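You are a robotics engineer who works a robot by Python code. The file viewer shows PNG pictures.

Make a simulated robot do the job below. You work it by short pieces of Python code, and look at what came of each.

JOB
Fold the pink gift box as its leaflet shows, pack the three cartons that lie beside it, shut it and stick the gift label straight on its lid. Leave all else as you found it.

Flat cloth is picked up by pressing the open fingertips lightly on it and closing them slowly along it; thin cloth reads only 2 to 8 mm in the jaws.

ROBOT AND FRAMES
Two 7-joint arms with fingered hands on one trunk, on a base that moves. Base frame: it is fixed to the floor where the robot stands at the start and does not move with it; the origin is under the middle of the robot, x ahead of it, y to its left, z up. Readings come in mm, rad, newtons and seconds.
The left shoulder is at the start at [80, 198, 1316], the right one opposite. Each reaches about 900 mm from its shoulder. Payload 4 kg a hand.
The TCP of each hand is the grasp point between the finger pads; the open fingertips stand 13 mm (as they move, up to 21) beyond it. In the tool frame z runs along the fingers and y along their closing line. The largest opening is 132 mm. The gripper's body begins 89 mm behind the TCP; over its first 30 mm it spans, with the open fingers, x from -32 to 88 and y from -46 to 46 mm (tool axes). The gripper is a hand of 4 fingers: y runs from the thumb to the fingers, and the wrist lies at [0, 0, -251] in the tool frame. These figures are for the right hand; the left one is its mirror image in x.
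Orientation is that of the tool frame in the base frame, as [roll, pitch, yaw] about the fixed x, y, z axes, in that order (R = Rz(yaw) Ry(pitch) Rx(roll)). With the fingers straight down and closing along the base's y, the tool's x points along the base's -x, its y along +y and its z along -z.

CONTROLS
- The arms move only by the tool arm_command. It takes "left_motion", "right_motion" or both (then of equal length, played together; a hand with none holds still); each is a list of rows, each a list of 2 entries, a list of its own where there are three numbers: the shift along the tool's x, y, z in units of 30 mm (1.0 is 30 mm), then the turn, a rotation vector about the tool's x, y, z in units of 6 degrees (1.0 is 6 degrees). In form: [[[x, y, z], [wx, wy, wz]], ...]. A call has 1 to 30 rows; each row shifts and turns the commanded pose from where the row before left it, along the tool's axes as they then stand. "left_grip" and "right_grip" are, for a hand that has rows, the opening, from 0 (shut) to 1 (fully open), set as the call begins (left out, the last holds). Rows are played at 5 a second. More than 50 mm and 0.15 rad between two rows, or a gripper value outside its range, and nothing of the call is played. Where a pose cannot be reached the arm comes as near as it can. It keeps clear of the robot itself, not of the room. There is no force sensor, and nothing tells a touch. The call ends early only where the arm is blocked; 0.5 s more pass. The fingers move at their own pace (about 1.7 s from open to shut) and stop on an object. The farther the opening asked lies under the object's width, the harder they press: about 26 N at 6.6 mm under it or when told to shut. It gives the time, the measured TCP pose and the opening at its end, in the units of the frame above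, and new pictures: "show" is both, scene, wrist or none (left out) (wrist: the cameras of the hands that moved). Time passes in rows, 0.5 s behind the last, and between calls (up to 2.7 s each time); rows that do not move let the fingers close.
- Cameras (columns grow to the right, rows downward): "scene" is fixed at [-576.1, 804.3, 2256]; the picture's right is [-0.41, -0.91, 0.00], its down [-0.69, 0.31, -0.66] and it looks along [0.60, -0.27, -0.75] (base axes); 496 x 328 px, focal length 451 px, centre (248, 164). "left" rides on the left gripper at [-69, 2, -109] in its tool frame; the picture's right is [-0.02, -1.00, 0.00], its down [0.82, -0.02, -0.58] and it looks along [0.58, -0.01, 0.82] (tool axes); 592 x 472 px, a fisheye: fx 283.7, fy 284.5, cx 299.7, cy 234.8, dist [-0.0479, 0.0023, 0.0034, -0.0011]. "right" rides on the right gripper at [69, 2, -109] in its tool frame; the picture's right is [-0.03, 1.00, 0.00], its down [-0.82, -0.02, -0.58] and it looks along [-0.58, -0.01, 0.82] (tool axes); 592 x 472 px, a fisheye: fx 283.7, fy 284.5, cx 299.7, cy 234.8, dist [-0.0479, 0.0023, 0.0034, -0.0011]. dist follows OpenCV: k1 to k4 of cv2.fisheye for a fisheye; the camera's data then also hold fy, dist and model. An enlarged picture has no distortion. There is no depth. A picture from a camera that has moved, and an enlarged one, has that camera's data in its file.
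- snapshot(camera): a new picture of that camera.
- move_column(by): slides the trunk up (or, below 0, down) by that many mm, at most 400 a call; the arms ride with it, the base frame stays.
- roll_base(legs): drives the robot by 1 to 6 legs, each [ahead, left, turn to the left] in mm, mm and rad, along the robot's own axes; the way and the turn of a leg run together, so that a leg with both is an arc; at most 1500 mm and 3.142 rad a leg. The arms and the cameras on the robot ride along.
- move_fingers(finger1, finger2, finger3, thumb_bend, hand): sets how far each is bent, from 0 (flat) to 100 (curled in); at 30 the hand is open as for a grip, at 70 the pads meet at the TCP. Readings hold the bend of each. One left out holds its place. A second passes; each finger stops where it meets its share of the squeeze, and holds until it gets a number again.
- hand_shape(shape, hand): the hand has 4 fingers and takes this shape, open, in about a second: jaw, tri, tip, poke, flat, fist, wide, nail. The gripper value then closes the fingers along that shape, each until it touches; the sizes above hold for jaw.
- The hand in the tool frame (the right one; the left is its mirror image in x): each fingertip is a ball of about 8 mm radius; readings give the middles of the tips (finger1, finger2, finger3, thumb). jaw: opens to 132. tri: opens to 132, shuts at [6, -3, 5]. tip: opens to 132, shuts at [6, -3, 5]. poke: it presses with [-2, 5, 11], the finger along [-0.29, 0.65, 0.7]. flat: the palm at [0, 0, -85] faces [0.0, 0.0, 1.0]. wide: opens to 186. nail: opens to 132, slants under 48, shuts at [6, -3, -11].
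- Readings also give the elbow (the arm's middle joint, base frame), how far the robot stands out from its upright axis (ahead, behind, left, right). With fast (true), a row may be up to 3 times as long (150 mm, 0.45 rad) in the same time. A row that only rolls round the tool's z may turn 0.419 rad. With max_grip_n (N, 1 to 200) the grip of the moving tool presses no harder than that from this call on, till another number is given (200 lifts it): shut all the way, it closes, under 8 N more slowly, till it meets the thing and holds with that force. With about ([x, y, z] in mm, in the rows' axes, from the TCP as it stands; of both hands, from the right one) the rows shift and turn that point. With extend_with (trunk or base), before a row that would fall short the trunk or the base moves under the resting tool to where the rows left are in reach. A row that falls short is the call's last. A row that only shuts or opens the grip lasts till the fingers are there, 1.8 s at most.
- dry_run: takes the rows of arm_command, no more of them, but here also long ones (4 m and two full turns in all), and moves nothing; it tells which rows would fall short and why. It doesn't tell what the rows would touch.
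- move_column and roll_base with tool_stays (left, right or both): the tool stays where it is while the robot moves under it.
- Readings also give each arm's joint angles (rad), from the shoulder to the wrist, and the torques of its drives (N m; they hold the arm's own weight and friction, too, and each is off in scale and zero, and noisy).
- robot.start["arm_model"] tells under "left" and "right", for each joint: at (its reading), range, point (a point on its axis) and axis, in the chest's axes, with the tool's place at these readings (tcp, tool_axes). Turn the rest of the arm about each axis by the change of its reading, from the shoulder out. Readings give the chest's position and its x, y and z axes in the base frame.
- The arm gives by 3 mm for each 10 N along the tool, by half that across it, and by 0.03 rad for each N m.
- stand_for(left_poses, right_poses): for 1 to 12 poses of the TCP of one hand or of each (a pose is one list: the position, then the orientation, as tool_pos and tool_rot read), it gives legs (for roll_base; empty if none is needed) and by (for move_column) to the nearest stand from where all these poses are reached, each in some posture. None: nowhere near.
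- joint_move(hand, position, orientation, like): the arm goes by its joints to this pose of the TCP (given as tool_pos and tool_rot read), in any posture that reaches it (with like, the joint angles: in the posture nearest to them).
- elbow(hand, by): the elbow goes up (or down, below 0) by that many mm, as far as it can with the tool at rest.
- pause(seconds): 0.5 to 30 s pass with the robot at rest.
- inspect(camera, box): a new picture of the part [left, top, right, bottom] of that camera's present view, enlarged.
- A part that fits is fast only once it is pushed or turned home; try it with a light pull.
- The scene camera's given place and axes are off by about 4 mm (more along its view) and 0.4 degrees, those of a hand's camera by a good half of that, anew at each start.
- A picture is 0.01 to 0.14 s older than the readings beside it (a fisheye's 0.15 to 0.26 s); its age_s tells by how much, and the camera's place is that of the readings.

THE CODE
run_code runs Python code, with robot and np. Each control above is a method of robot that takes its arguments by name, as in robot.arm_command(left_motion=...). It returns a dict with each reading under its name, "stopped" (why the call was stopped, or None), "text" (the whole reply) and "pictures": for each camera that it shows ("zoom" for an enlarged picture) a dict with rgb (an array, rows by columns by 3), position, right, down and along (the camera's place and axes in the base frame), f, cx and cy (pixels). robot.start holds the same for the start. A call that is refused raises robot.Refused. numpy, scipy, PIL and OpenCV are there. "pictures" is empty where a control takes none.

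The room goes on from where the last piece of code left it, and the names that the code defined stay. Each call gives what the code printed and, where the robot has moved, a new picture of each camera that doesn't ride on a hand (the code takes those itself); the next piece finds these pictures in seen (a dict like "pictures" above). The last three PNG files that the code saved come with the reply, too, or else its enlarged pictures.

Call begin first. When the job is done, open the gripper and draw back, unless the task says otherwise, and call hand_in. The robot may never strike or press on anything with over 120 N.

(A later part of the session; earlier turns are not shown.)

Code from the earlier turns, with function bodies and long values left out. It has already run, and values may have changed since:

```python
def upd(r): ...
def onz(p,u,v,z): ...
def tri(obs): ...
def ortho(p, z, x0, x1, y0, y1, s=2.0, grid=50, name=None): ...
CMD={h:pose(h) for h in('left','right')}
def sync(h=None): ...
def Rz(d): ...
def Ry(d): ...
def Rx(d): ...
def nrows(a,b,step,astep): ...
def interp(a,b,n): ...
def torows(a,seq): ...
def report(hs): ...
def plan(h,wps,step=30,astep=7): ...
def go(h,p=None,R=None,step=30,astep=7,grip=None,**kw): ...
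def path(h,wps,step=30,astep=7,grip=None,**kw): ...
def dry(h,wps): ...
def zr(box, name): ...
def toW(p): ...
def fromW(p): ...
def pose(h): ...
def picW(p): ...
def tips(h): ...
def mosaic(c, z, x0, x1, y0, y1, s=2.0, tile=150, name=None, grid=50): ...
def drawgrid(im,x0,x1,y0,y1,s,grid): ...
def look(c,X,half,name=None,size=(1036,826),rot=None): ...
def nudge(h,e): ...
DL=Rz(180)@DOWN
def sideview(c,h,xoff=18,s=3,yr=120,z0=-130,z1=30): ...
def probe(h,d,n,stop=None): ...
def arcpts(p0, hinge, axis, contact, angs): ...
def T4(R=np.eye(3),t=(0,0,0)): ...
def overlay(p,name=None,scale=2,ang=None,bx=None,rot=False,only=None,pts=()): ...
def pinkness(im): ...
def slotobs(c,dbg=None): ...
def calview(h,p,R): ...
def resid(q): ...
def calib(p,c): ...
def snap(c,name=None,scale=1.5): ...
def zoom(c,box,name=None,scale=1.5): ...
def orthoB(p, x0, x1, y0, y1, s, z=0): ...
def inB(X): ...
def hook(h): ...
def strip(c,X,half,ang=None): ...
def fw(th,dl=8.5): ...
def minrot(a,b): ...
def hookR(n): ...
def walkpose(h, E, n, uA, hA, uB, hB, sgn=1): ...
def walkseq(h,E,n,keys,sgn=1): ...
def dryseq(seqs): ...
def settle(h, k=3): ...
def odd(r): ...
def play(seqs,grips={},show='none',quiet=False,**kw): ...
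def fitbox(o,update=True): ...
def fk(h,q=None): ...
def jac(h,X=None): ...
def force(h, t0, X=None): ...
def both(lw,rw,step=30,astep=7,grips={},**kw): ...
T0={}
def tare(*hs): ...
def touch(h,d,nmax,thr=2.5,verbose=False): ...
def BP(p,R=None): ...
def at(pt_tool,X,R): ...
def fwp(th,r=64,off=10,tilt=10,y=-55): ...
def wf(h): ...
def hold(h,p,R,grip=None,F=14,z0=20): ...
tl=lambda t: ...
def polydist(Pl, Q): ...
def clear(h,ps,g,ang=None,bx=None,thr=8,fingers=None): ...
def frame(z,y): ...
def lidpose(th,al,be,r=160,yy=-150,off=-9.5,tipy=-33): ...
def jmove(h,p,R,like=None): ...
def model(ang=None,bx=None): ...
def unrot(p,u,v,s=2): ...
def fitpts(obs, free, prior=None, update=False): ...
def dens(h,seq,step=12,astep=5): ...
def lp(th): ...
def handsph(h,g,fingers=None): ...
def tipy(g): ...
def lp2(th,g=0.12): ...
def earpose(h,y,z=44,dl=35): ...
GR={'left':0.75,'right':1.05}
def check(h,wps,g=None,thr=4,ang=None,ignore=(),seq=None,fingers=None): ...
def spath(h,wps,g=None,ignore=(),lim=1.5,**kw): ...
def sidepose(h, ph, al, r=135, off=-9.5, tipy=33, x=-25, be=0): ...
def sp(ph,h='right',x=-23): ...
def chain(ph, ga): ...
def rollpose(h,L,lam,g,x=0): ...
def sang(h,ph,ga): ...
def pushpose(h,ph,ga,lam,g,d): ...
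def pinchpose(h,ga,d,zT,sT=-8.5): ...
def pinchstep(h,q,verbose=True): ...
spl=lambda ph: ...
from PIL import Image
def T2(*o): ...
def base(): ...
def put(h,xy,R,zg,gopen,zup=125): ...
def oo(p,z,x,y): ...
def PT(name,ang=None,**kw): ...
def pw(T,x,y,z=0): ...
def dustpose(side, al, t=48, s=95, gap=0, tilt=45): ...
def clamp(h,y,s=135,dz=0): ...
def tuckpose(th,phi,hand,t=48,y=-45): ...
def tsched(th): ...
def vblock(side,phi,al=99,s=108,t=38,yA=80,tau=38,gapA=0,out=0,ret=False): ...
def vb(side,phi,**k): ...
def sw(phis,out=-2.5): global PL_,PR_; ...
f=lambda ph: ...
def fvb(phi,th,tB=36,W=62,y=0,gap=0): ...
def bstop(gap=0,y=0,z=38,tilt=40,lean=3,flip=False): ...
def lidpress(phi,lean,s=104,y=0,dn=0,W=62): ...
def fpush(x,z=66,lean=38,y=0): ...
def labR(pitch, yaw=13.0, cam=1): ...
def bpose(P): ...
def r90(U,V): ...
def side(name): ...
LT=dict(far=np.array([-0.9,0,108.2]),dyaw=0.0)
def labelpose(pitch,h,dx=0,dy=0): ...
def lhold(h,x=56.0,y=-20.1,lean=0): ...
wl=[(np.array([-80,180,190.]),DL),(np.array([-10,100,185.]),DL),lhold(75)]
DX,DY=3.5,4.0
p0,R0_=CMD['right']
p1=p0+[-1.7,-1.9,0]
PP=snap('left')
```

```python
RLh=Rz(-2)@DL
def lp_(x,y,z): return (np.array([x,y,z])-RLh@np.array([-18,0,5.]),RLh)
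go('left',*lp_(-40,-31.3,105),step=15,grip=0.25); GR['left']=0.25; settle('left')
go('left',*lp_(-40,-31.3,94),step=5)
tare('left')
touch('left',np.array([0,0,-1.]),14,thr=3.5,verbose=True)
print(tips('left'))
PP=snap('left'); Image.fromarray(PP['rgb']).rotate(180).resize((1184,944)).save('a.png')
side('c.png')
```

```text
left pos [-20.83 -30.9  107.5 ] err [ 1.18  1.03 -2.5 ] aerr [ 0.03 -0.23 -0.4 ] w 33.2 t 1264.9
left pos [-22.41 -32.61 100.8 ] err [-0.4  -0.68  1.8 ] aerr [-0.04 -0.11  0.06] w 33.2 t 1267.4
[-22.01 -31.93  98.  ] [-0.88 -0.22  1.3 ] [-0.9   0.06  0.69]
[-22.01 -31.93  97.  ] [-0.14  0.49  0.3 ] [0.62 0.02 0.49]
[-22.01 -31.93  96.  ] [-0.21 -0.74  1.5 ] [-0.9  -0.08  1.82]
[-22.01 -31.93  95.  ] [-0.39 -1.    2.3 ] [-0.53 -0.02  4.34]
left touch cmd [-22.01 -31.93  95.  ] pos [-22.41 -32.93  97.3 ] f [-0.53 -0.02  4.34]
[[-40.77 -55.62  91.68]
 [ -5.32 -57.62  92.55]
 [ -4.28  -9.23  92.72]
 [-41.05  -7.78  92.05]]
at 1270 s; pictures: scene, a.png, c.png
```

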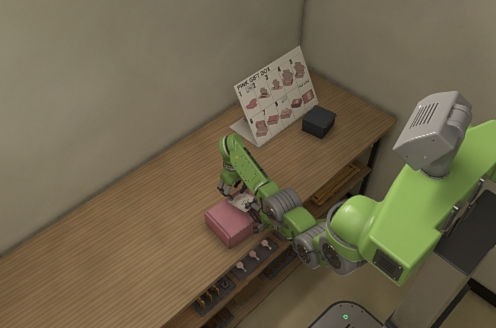

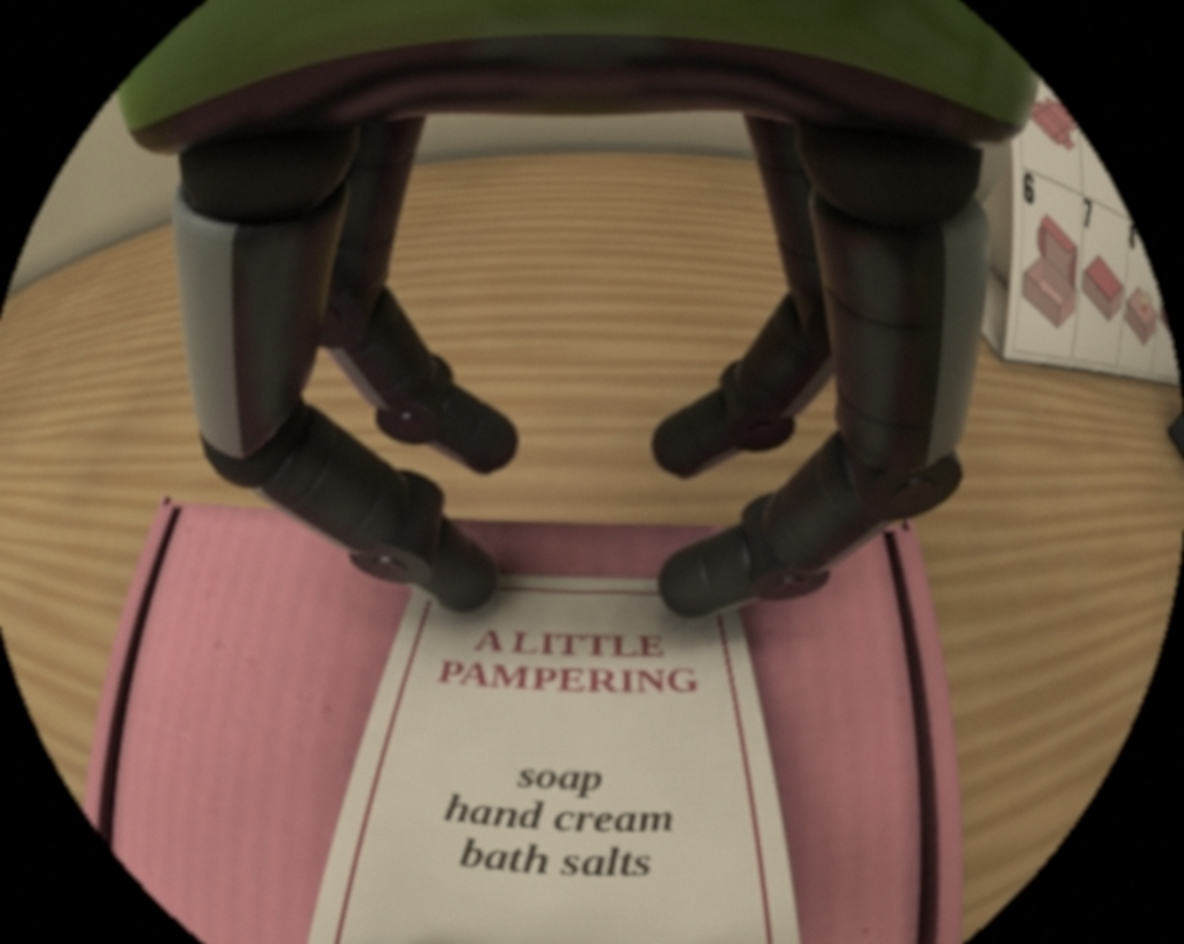

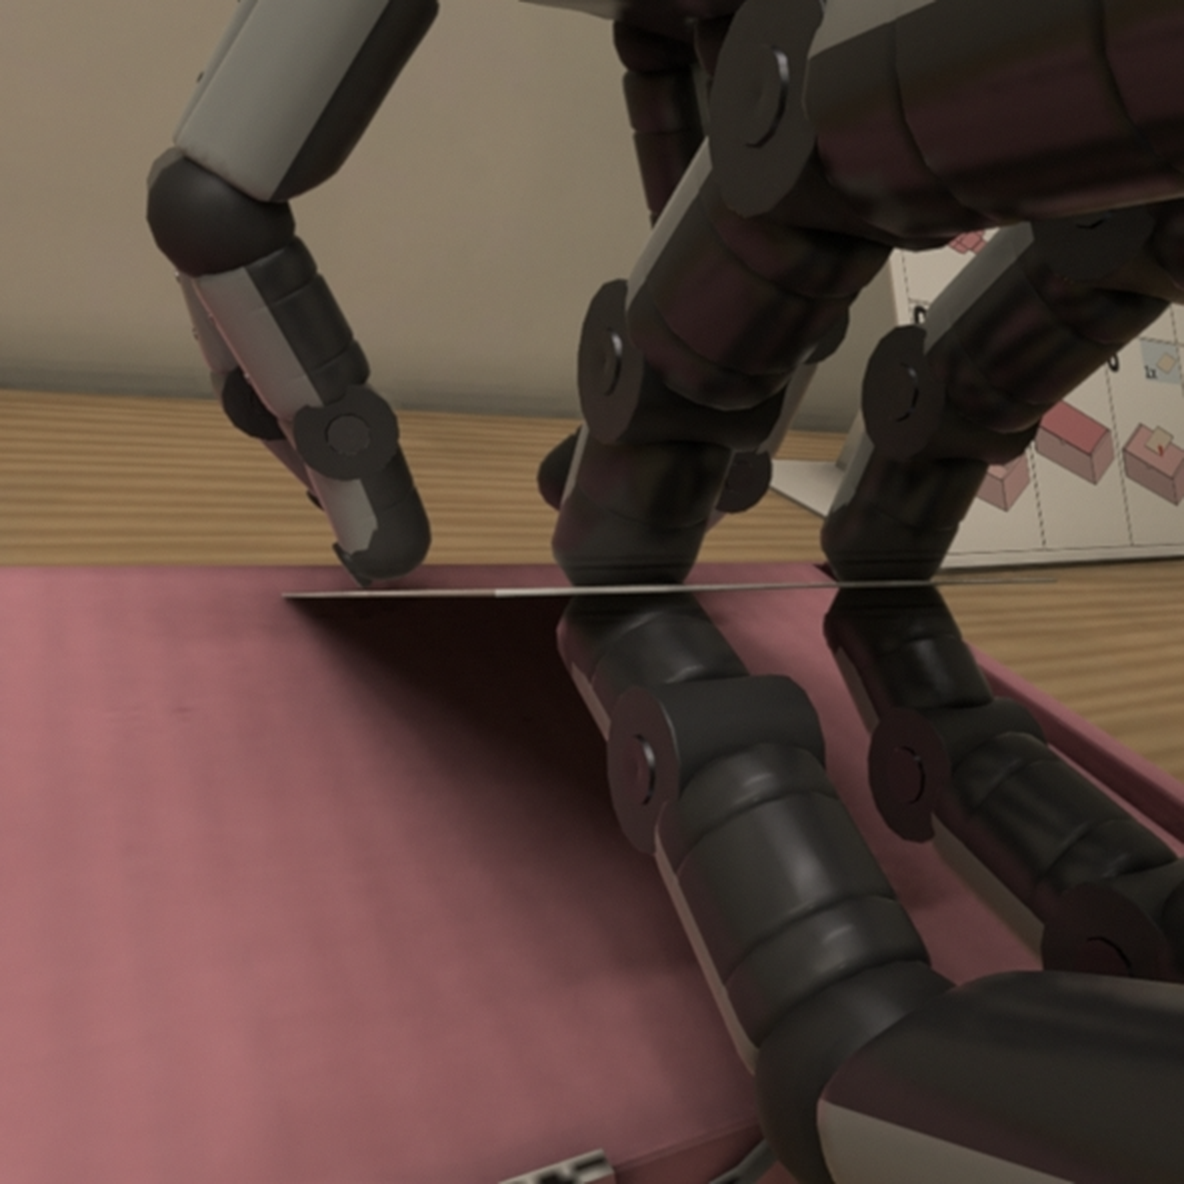

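```python
pl,Rl=CMD['left']
play({'left':[(pl-[0,0,1],Rl),(pl-[0,0,2],Rl)]}); print(force('left',T0['left']))
p0,R0_=CMD['right']
play({'right':[(p0,R0_)]*4},grips={'right':0.1}); GR['right']=0.1
print(force('left',T0['left']))
side('a.png')
zt=R0_[:,2]; back=-Rz(-2)@np.array([1,0,0.])
pl,Rl=CMD['left']
N=12
play({'right':[(p0+back*(2.0*i),R0_) for i in range(1,N+1)],'left':[(pl-[0,0,1.5*i/N],Rl) for i in range(1,N+1)]})
print(force('left',T0['left']))
side('b.png')
PP=snap('left'); Image.fromarray(PP['rgb']).rotate(180).resize((1184,944)).save('c.png')
```

```text
left pos [-21.27 -32.65  96.6 ] err [ 0.74 -0.72  3.6 ] aerr [-0.1  -0.11  0.11] w 33.3 t 1270.6
[ 0.12 -0.4   4.24]
right pos [-131.3   -26.77  120.2 ] err [ 0.36 -0.37 -0.37] aerr [-0.04  0.   -0.  ] w 14.6 t 1272.7
[ 0.54 -0.11  3.28]
right pos [-155.65  -25.57  118.9 ] err [ 0.   -0.02 -1.67] aerr [-0.04  0.   -0.  ] w 14.0 t 1276.0
left pos [-21.37 -30.95  91.9 ] err [0.64 0.98 0.4 ] aerr [ 0.03 -0.06  0.11] w 33.7 t 1276.0
[-0.63 -0.27  1.22]
at 1276 s; pictures: scene, a.png, b.png, c.png
```

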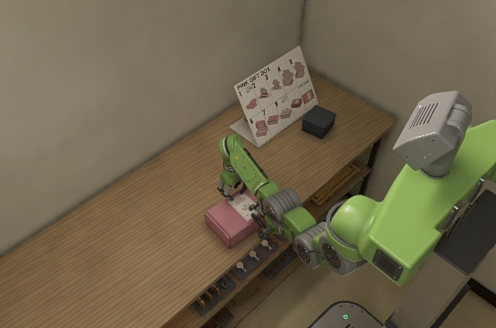

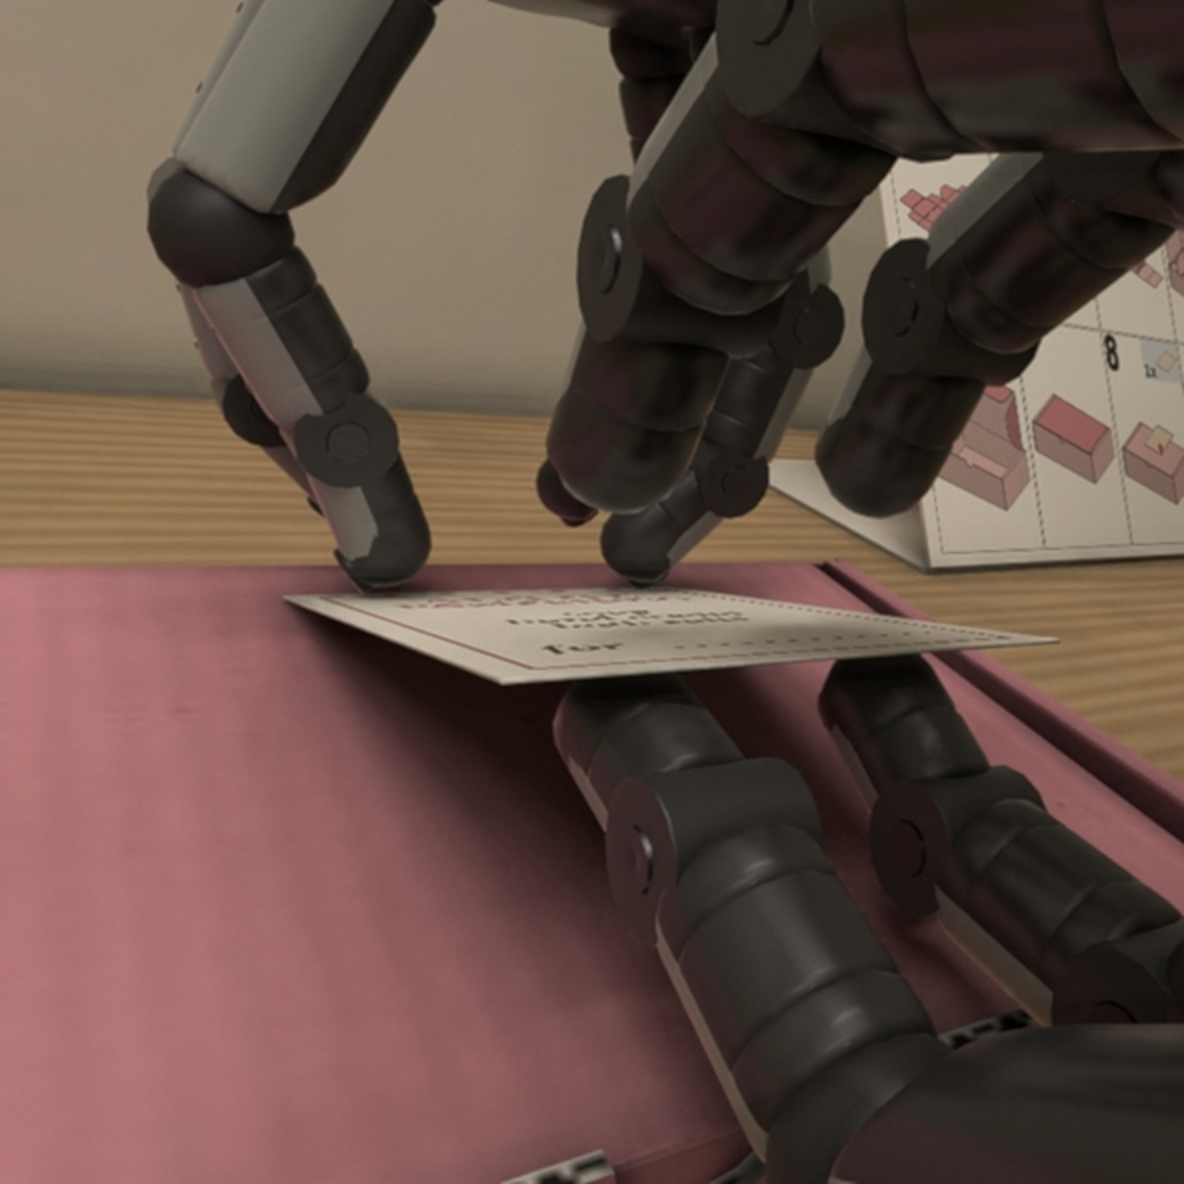

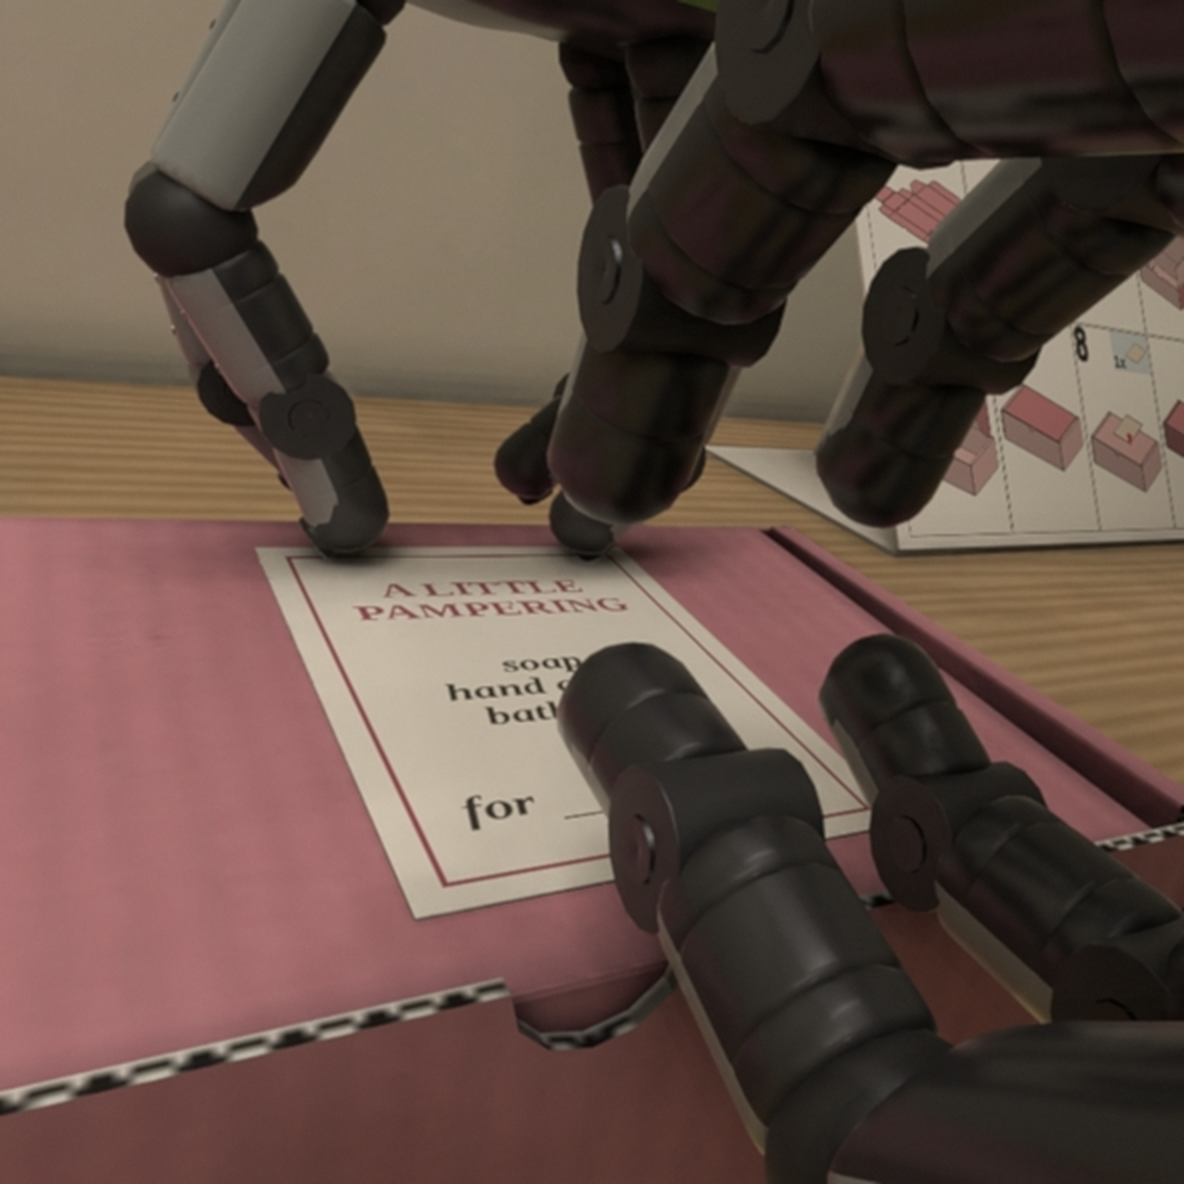

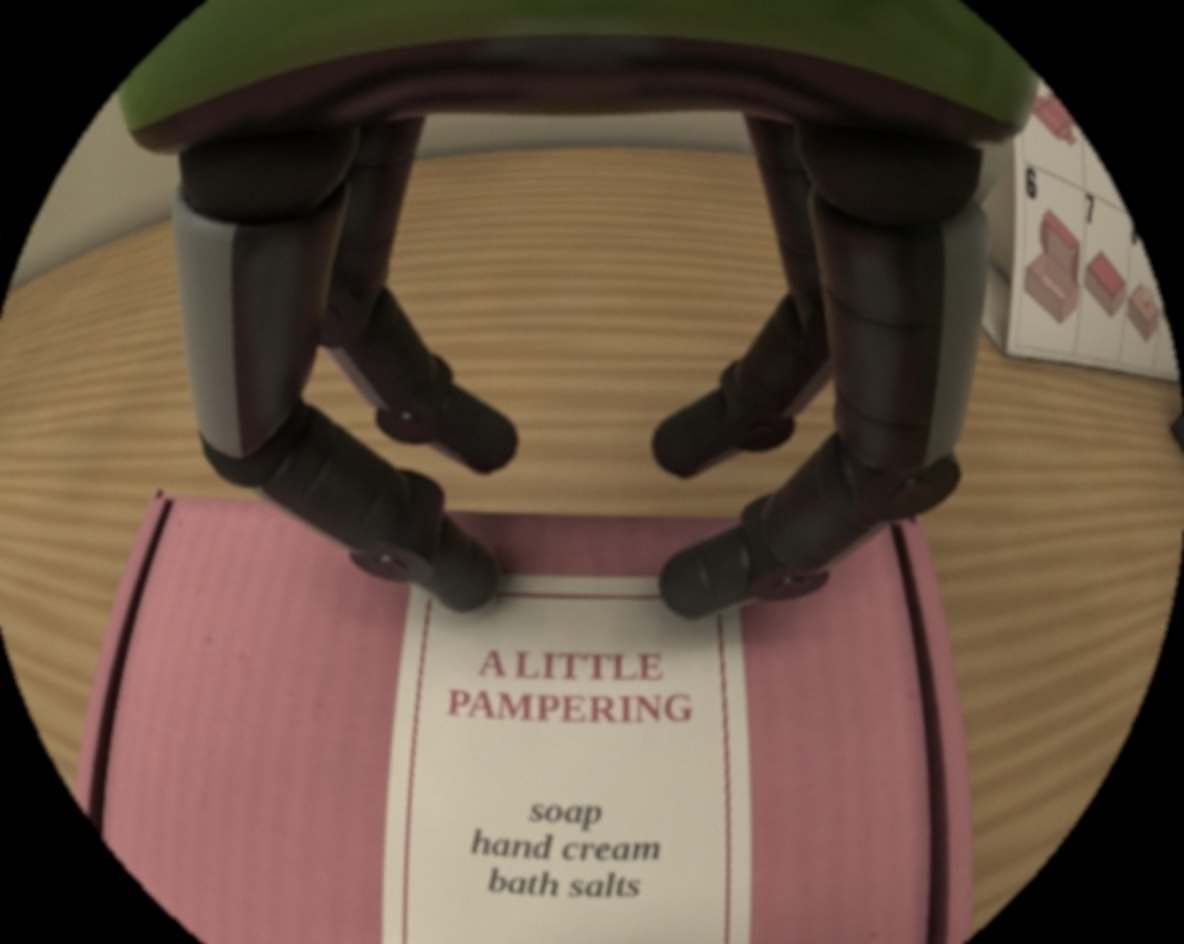

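```python
pl,Rl=CMD['left']
go('left',pl+[0,0,60],Rl,step=10)
p0,R0_=CMD['right']
wr=[(p0+[-10,-20,25],R0_),(np.array([-155,-180,160.]),labR(45,0,cam=-1)),(np.array([-130,-330,160.]),labR(80,0,cam=-1))]
print(check('right',wr,thr=10),dry('right',wr)[:200])
path('right',wr,step=20,astep=5)
go('left',np.array([-70,-12,170.]),DL,grip=1.0); GR['left']=1; settle('left')
PP=snap('left'); Image.fromarray(PP['rgb']).rotate(180).resize((1184,944)).save('a.png')
ortho(PP,77.5,-180,0,-140,120,s=4.6,grid=10,name='b.png')
```

```text
left pos [-21.92 -32.03 151.4 ] err [ 0.09 -0.1  -0.1 ] aerr [ 0.03 -0.17  0.11] w 33.5 t 1277.6
{} every row is in reach
right fingertips at the last pose, as now bent (base frame): [[402.0, 119.0, 956.0], [413.0, 85.0, 956.0], [384.0, 76.0, 951.0], [375.0, 110.0, 951.0]]
right pos [-131.88 -330.95  158.6 ] err [-1.88 -0.95 -1.4 ] aerr [ 0.11 -0.18  0.01] w 14.0 t 1281.6
left pos [-71.86 -12.81 172.  ] err [-1.86 -0.81  2.  ] aerr [ 0.09 -0.11  0.12] w 131.6 t 1283.2
at 1286 s; pictures: scene, a.png, b.png
```

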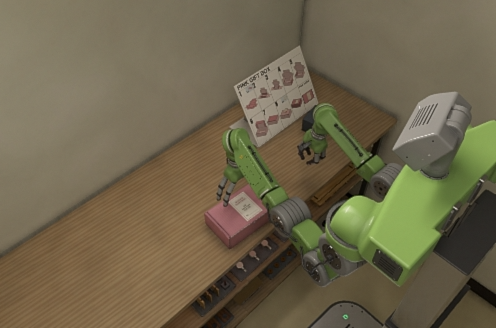

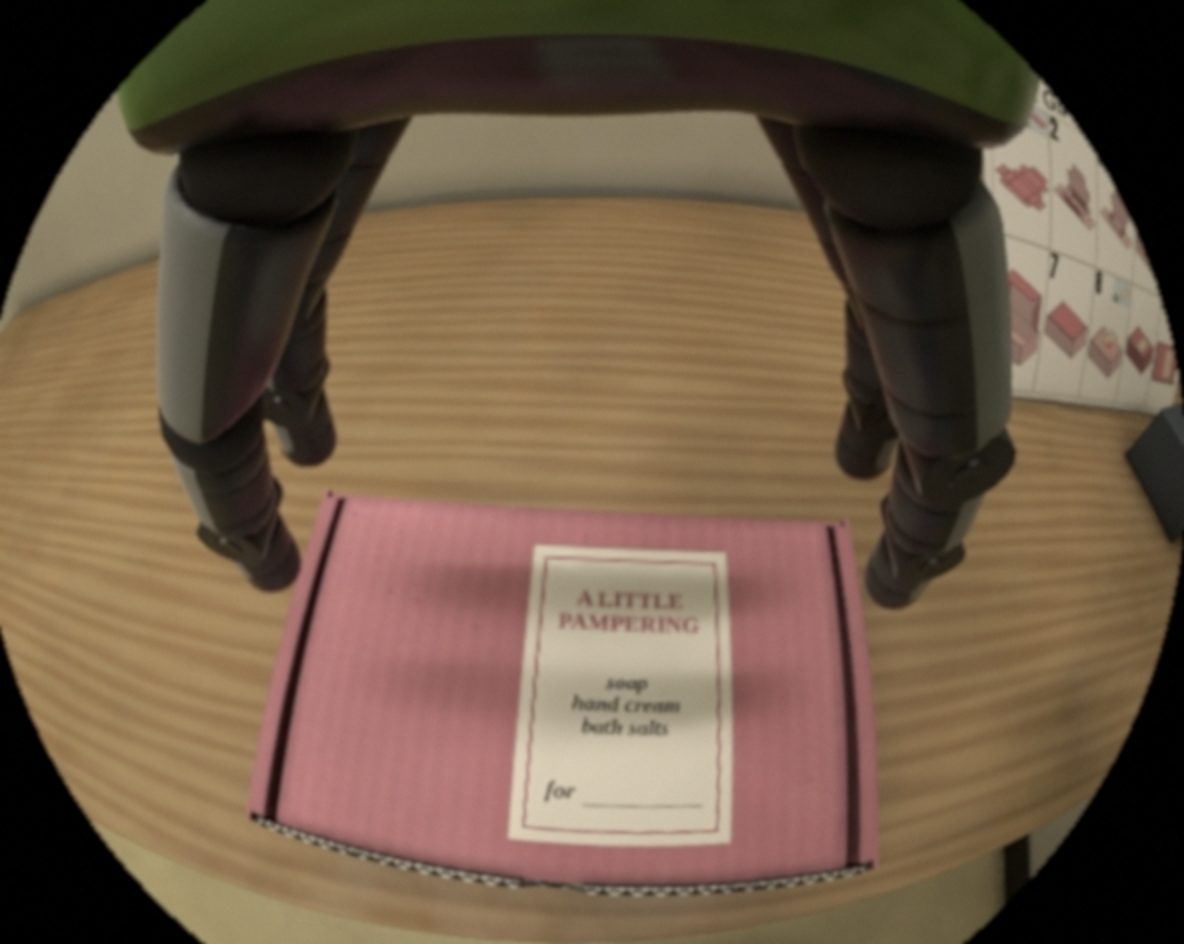

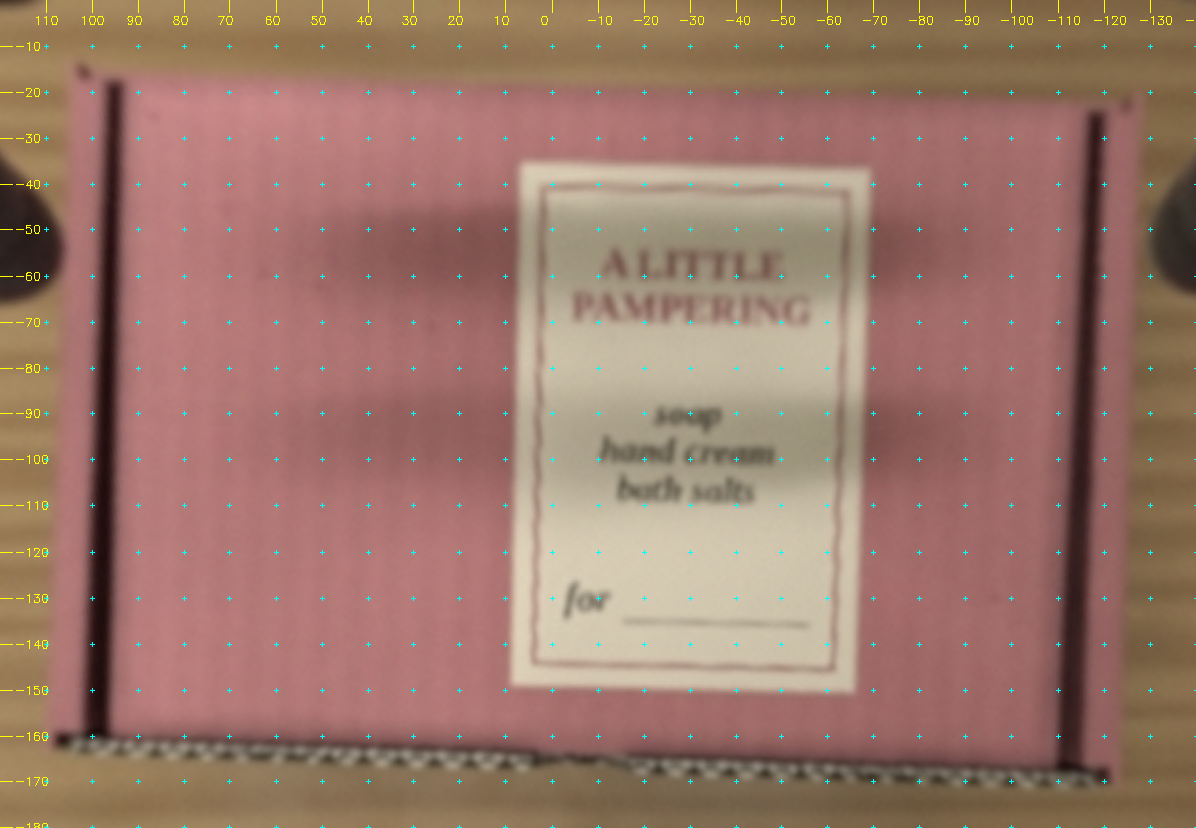

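```python
LC=np.array([-92.8,-29.8]); RP=Rz(-1.5)@Ry(-1.8)@DL
ex=Rz(-1.5)@np.array([1,0,0.])
def presspose(dx,h):
    z=76.7+dx*np.tan(np.radians(1.8))
    return (np.array([LC[0],LC[1],z+14.5+h])+ex*dx,RP)
def press(dx,thr=9):
    go('left',*presspose(dx,12),step=12,quiet=True); settle('left',1)
    go('left',*presspose(dx,5),step=4,quiet=True)
    tare('left'); touch('left',np.array([0,0,-1.3]),12,thr=thr)
    play({'left':[CMD['left']]*5},quiet=True)
    go('left',*presspose(dx,12),step=5,quiet=True)
go('left',*presspose(31,50),grip=0.29); GR['left']=0.29
play({'left':[CMD['left']]*4},quiet=True)
press(31); press(-31)
PP=snap('left'); Image.fromarray(PP['rgb']).rotate(180).resize((1184,944)).save('a.png')
```

```text
left pos [-62.53 -28.6  142.3 ] err [-0.72  2.01  0.13] aerr [-0.14  0.31 -0.16] w 97.2 t 1286.7
left touch cmd [-61.81 -30.61  86.77] pos [-60.28 -30.45  90.6 ] f [0.18 0.36 9.04]
left touch cmd [-123.79  -28.99   82.23] pos [-122.18  -32.12   90.9 ] f [-3.61  0.21 10.45]
at 1308 s; pictures: scene, a.png
```

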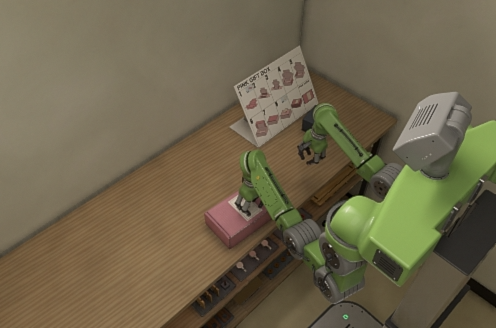

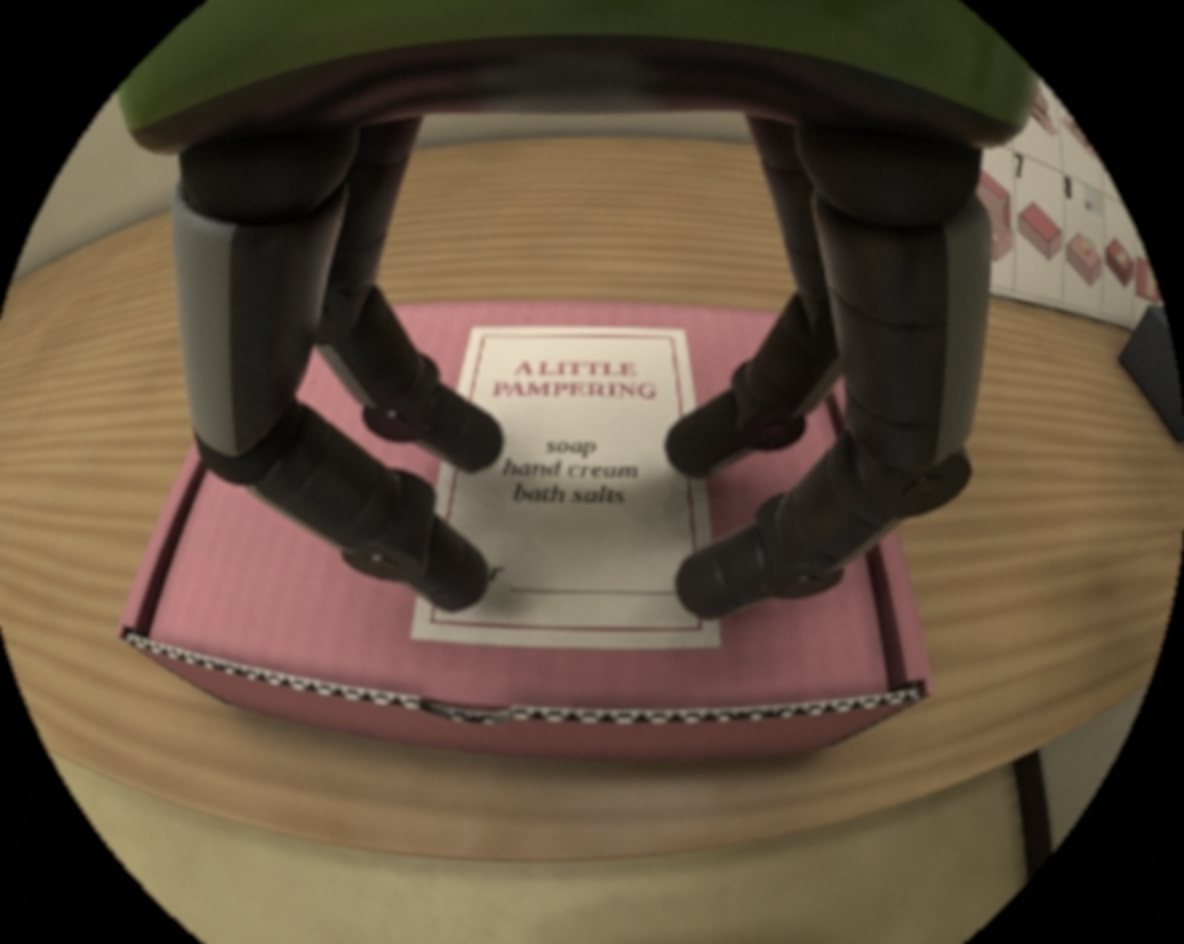

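```python
play({'left':[CMD['left']]*4},grips={'left':0.05},quiet=True); GR['left']=0.05
press(-31); press(-13); press(13); press(31)
# smoothing stroke
go('left',*presspose(28,5),step=4,quiet=True)
tare('left'); touch('left',np.array([0,0,-1.0]),12,thr=4)
p0,R0_=CMD['left']; h0=p0[2]-presspose(28,0)[0][2]
play({'left':[presspose(dx,h0) for dx in range(24,-29,-4)]})
print(force('left',T0['left']))
go('left',*presspose(-28,30),step=6,quiet=True)
go('left',np.array([-70,-12,170.]),DL,grip=1.0); GR['left']=1; settle('left')
PP=snap('left'); Image.fromarray(PP['rgb']).rotate(180).resize((1184,944)).save('a.png')
ortho(PP,77.5,-180,0,-140,120,s=4.6,grid=10,name='b.png')
```

```text
left touch cmd [-123.79  -28.99   83.53] pos [-122.28  -28.74   89.2 ] f [-2.92  0.19  9.42]
left touch cmd [-105.8   -29.46   84.09] pos [-106.09  -28.54   89.  ] f [-1.82  1.09 11.02]
left touch cmd [-79.8  -30.14  86.21] pos [-79.38 -29.22  91.8 ] f [-3.64 -0.52  9.01]
left touch cmd [-61.81 -30.61  85.47] pos [-60.68 -31.38  91.5 ] f [-2.91  2.   10.39]
left touch cmd [-64.81 -30.53  88.08] pos [-64.42 -32.3   90.8 ] f [-1.79  0.61  4.78]
left pos [-119.79  -31.19   90.2 ] err [ 1.   -2.12  3.88] aerr [ 0.2  -0.15 -0.21] w 8.2 t 1357.0
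[2.74 0.12 5.16]
left pos [-69.21 -12.69 170.2 ] err [ 0.79 -0.69  0.2 ] aerr [ 0.03 -0.11 -0.28] w 99.9 t 1359.9
at 1363 s; pictures: scene, a.png, b.png
```

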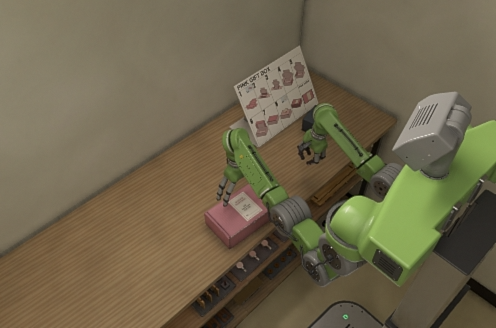

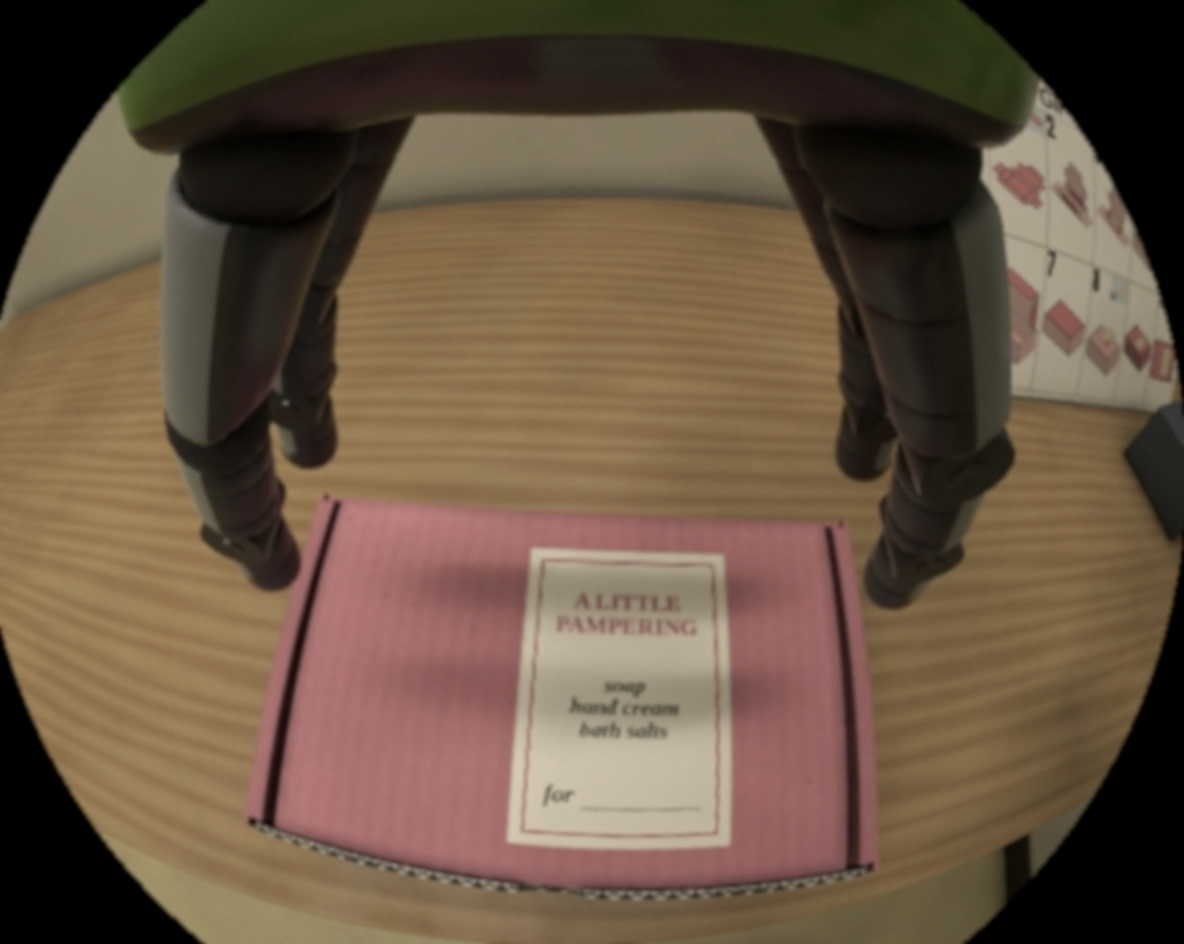

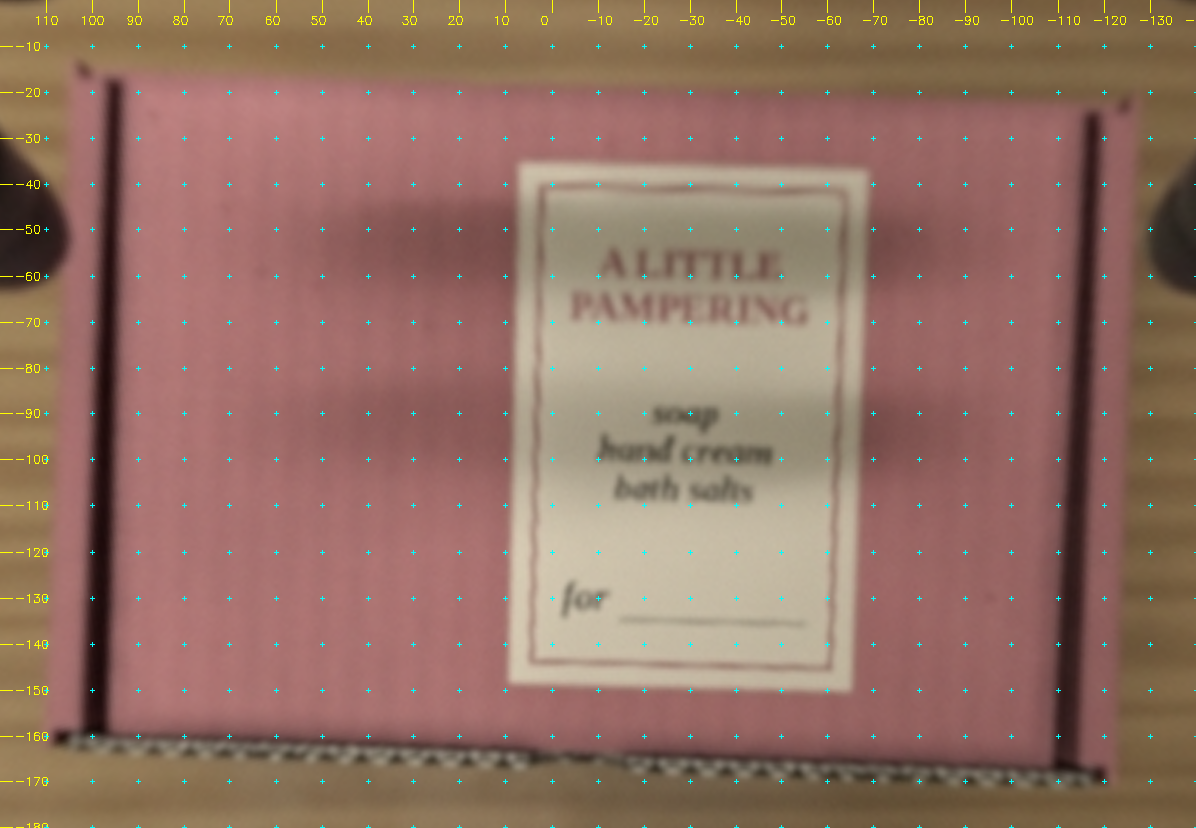

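```python
p1,R1_=CMD['right']
play({'right':[(p1+[0,0,10*i],R1_) for i in (1,2,3,3,3,3)]},grips={'right':1.0},max_grip_n=200); GR['right']=1
go('left',np.array([-90,70,190.]),Ry(-12)@DL)
r=upd(robot.roll_base(legs=[[-230,0,0]])); print(r['stopped'],base()); sync(); report(['left','right'])
r=upd(robot.pause(seconds=20))
look('left',inB(np.array([0,0,55.])),150,'a.png')
look('right',inB(np.array([0,0,55.])),150,'b.png')
z=zoom('scene',[185,40,400,260],'c.png')
```

```text
right pos [-131.37 -331.32  188.3 ] err [-1.37 -1.32 -1.7 ] aerr [-0.   -0.18 -0.1 ] w 131.6 t 1364.2
left pos [-91.74  70.99 188.4 ] err [-1.74  0.99 -1.6 ] aerr [0.03 0.2  0.18] w 132.1 t 1365.3
None (array([-899.3, -129.8]), np.float64(0.81))
left pos [-320.94   68.86  190.5 ] err [0. 0. 0.] aerr [0. 0. 0.] w 132.1 t 1367.6
right pos [-360.67 -332.07  189.  ] err [0. 0. 0.] aerr [0. 0. 0.] w 131.7 t 1367.6
at 1388 s; pictures: scene, a.png, b.png, c.png
```

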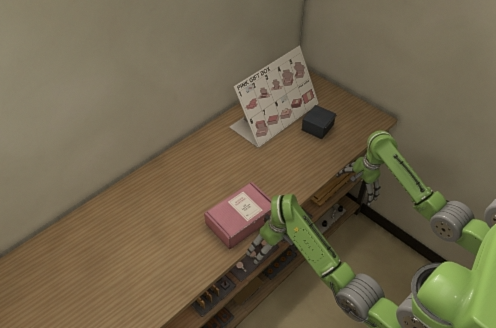

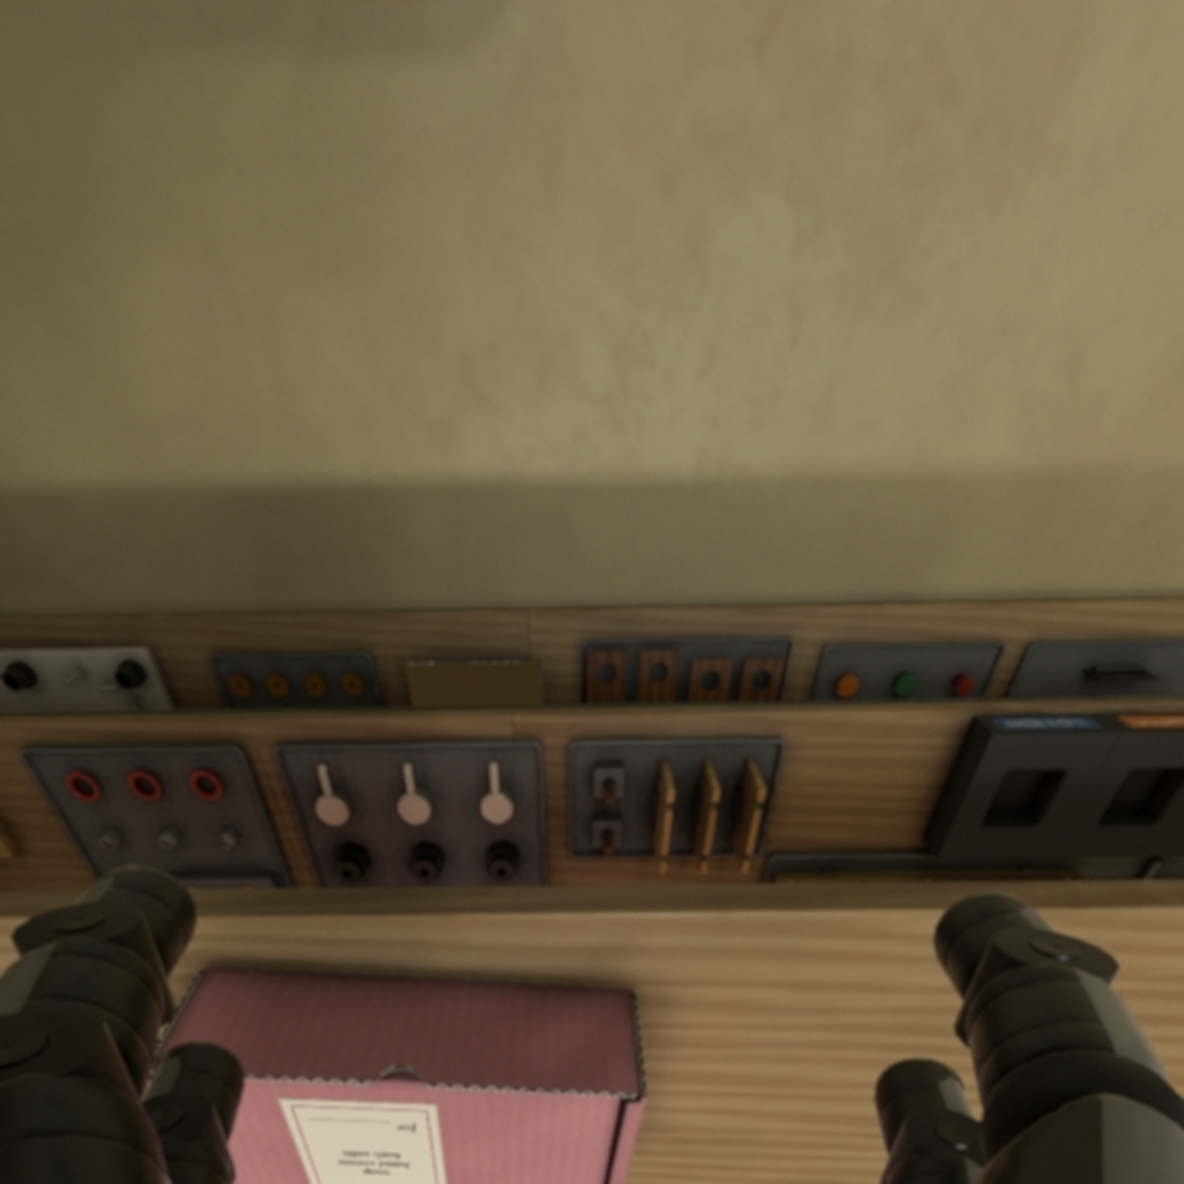

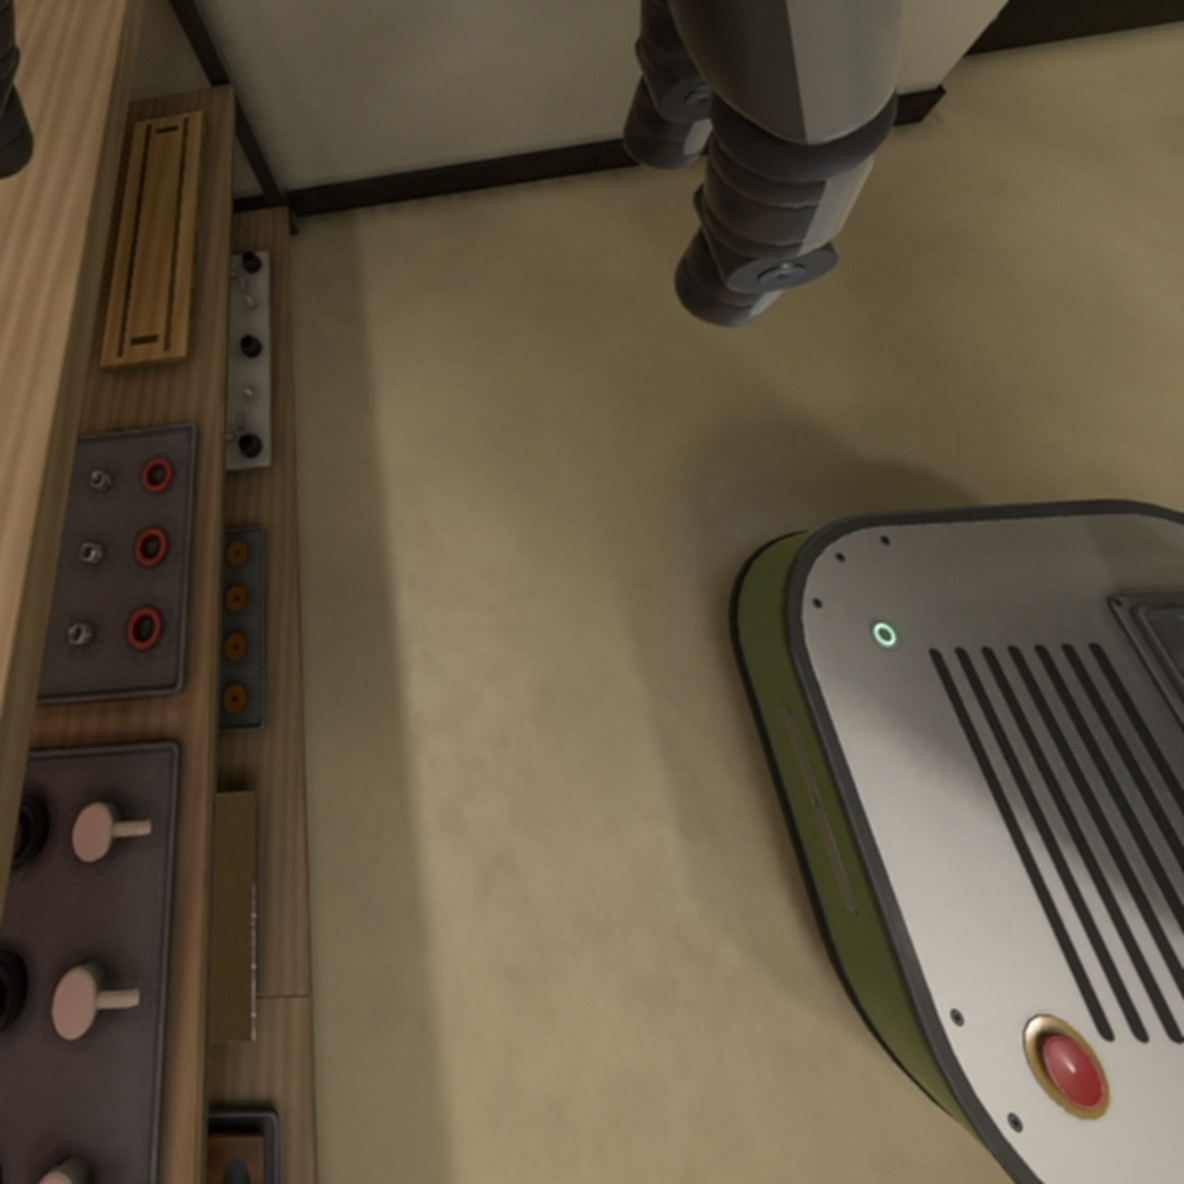

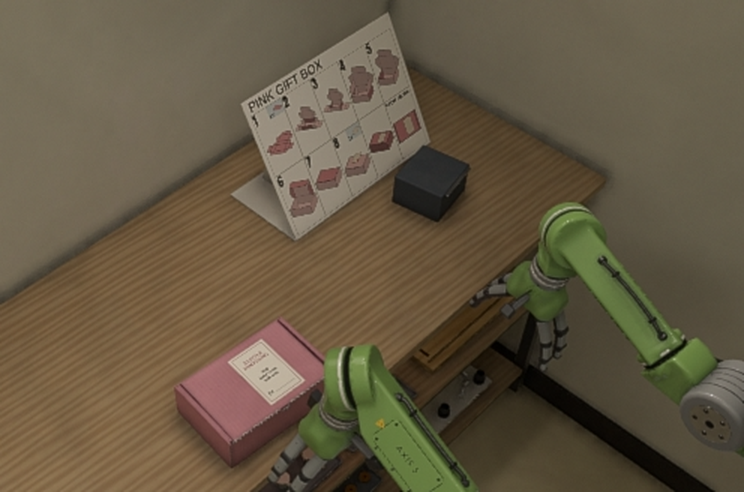

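Request:
hand_in()

```text
Handed in.
```

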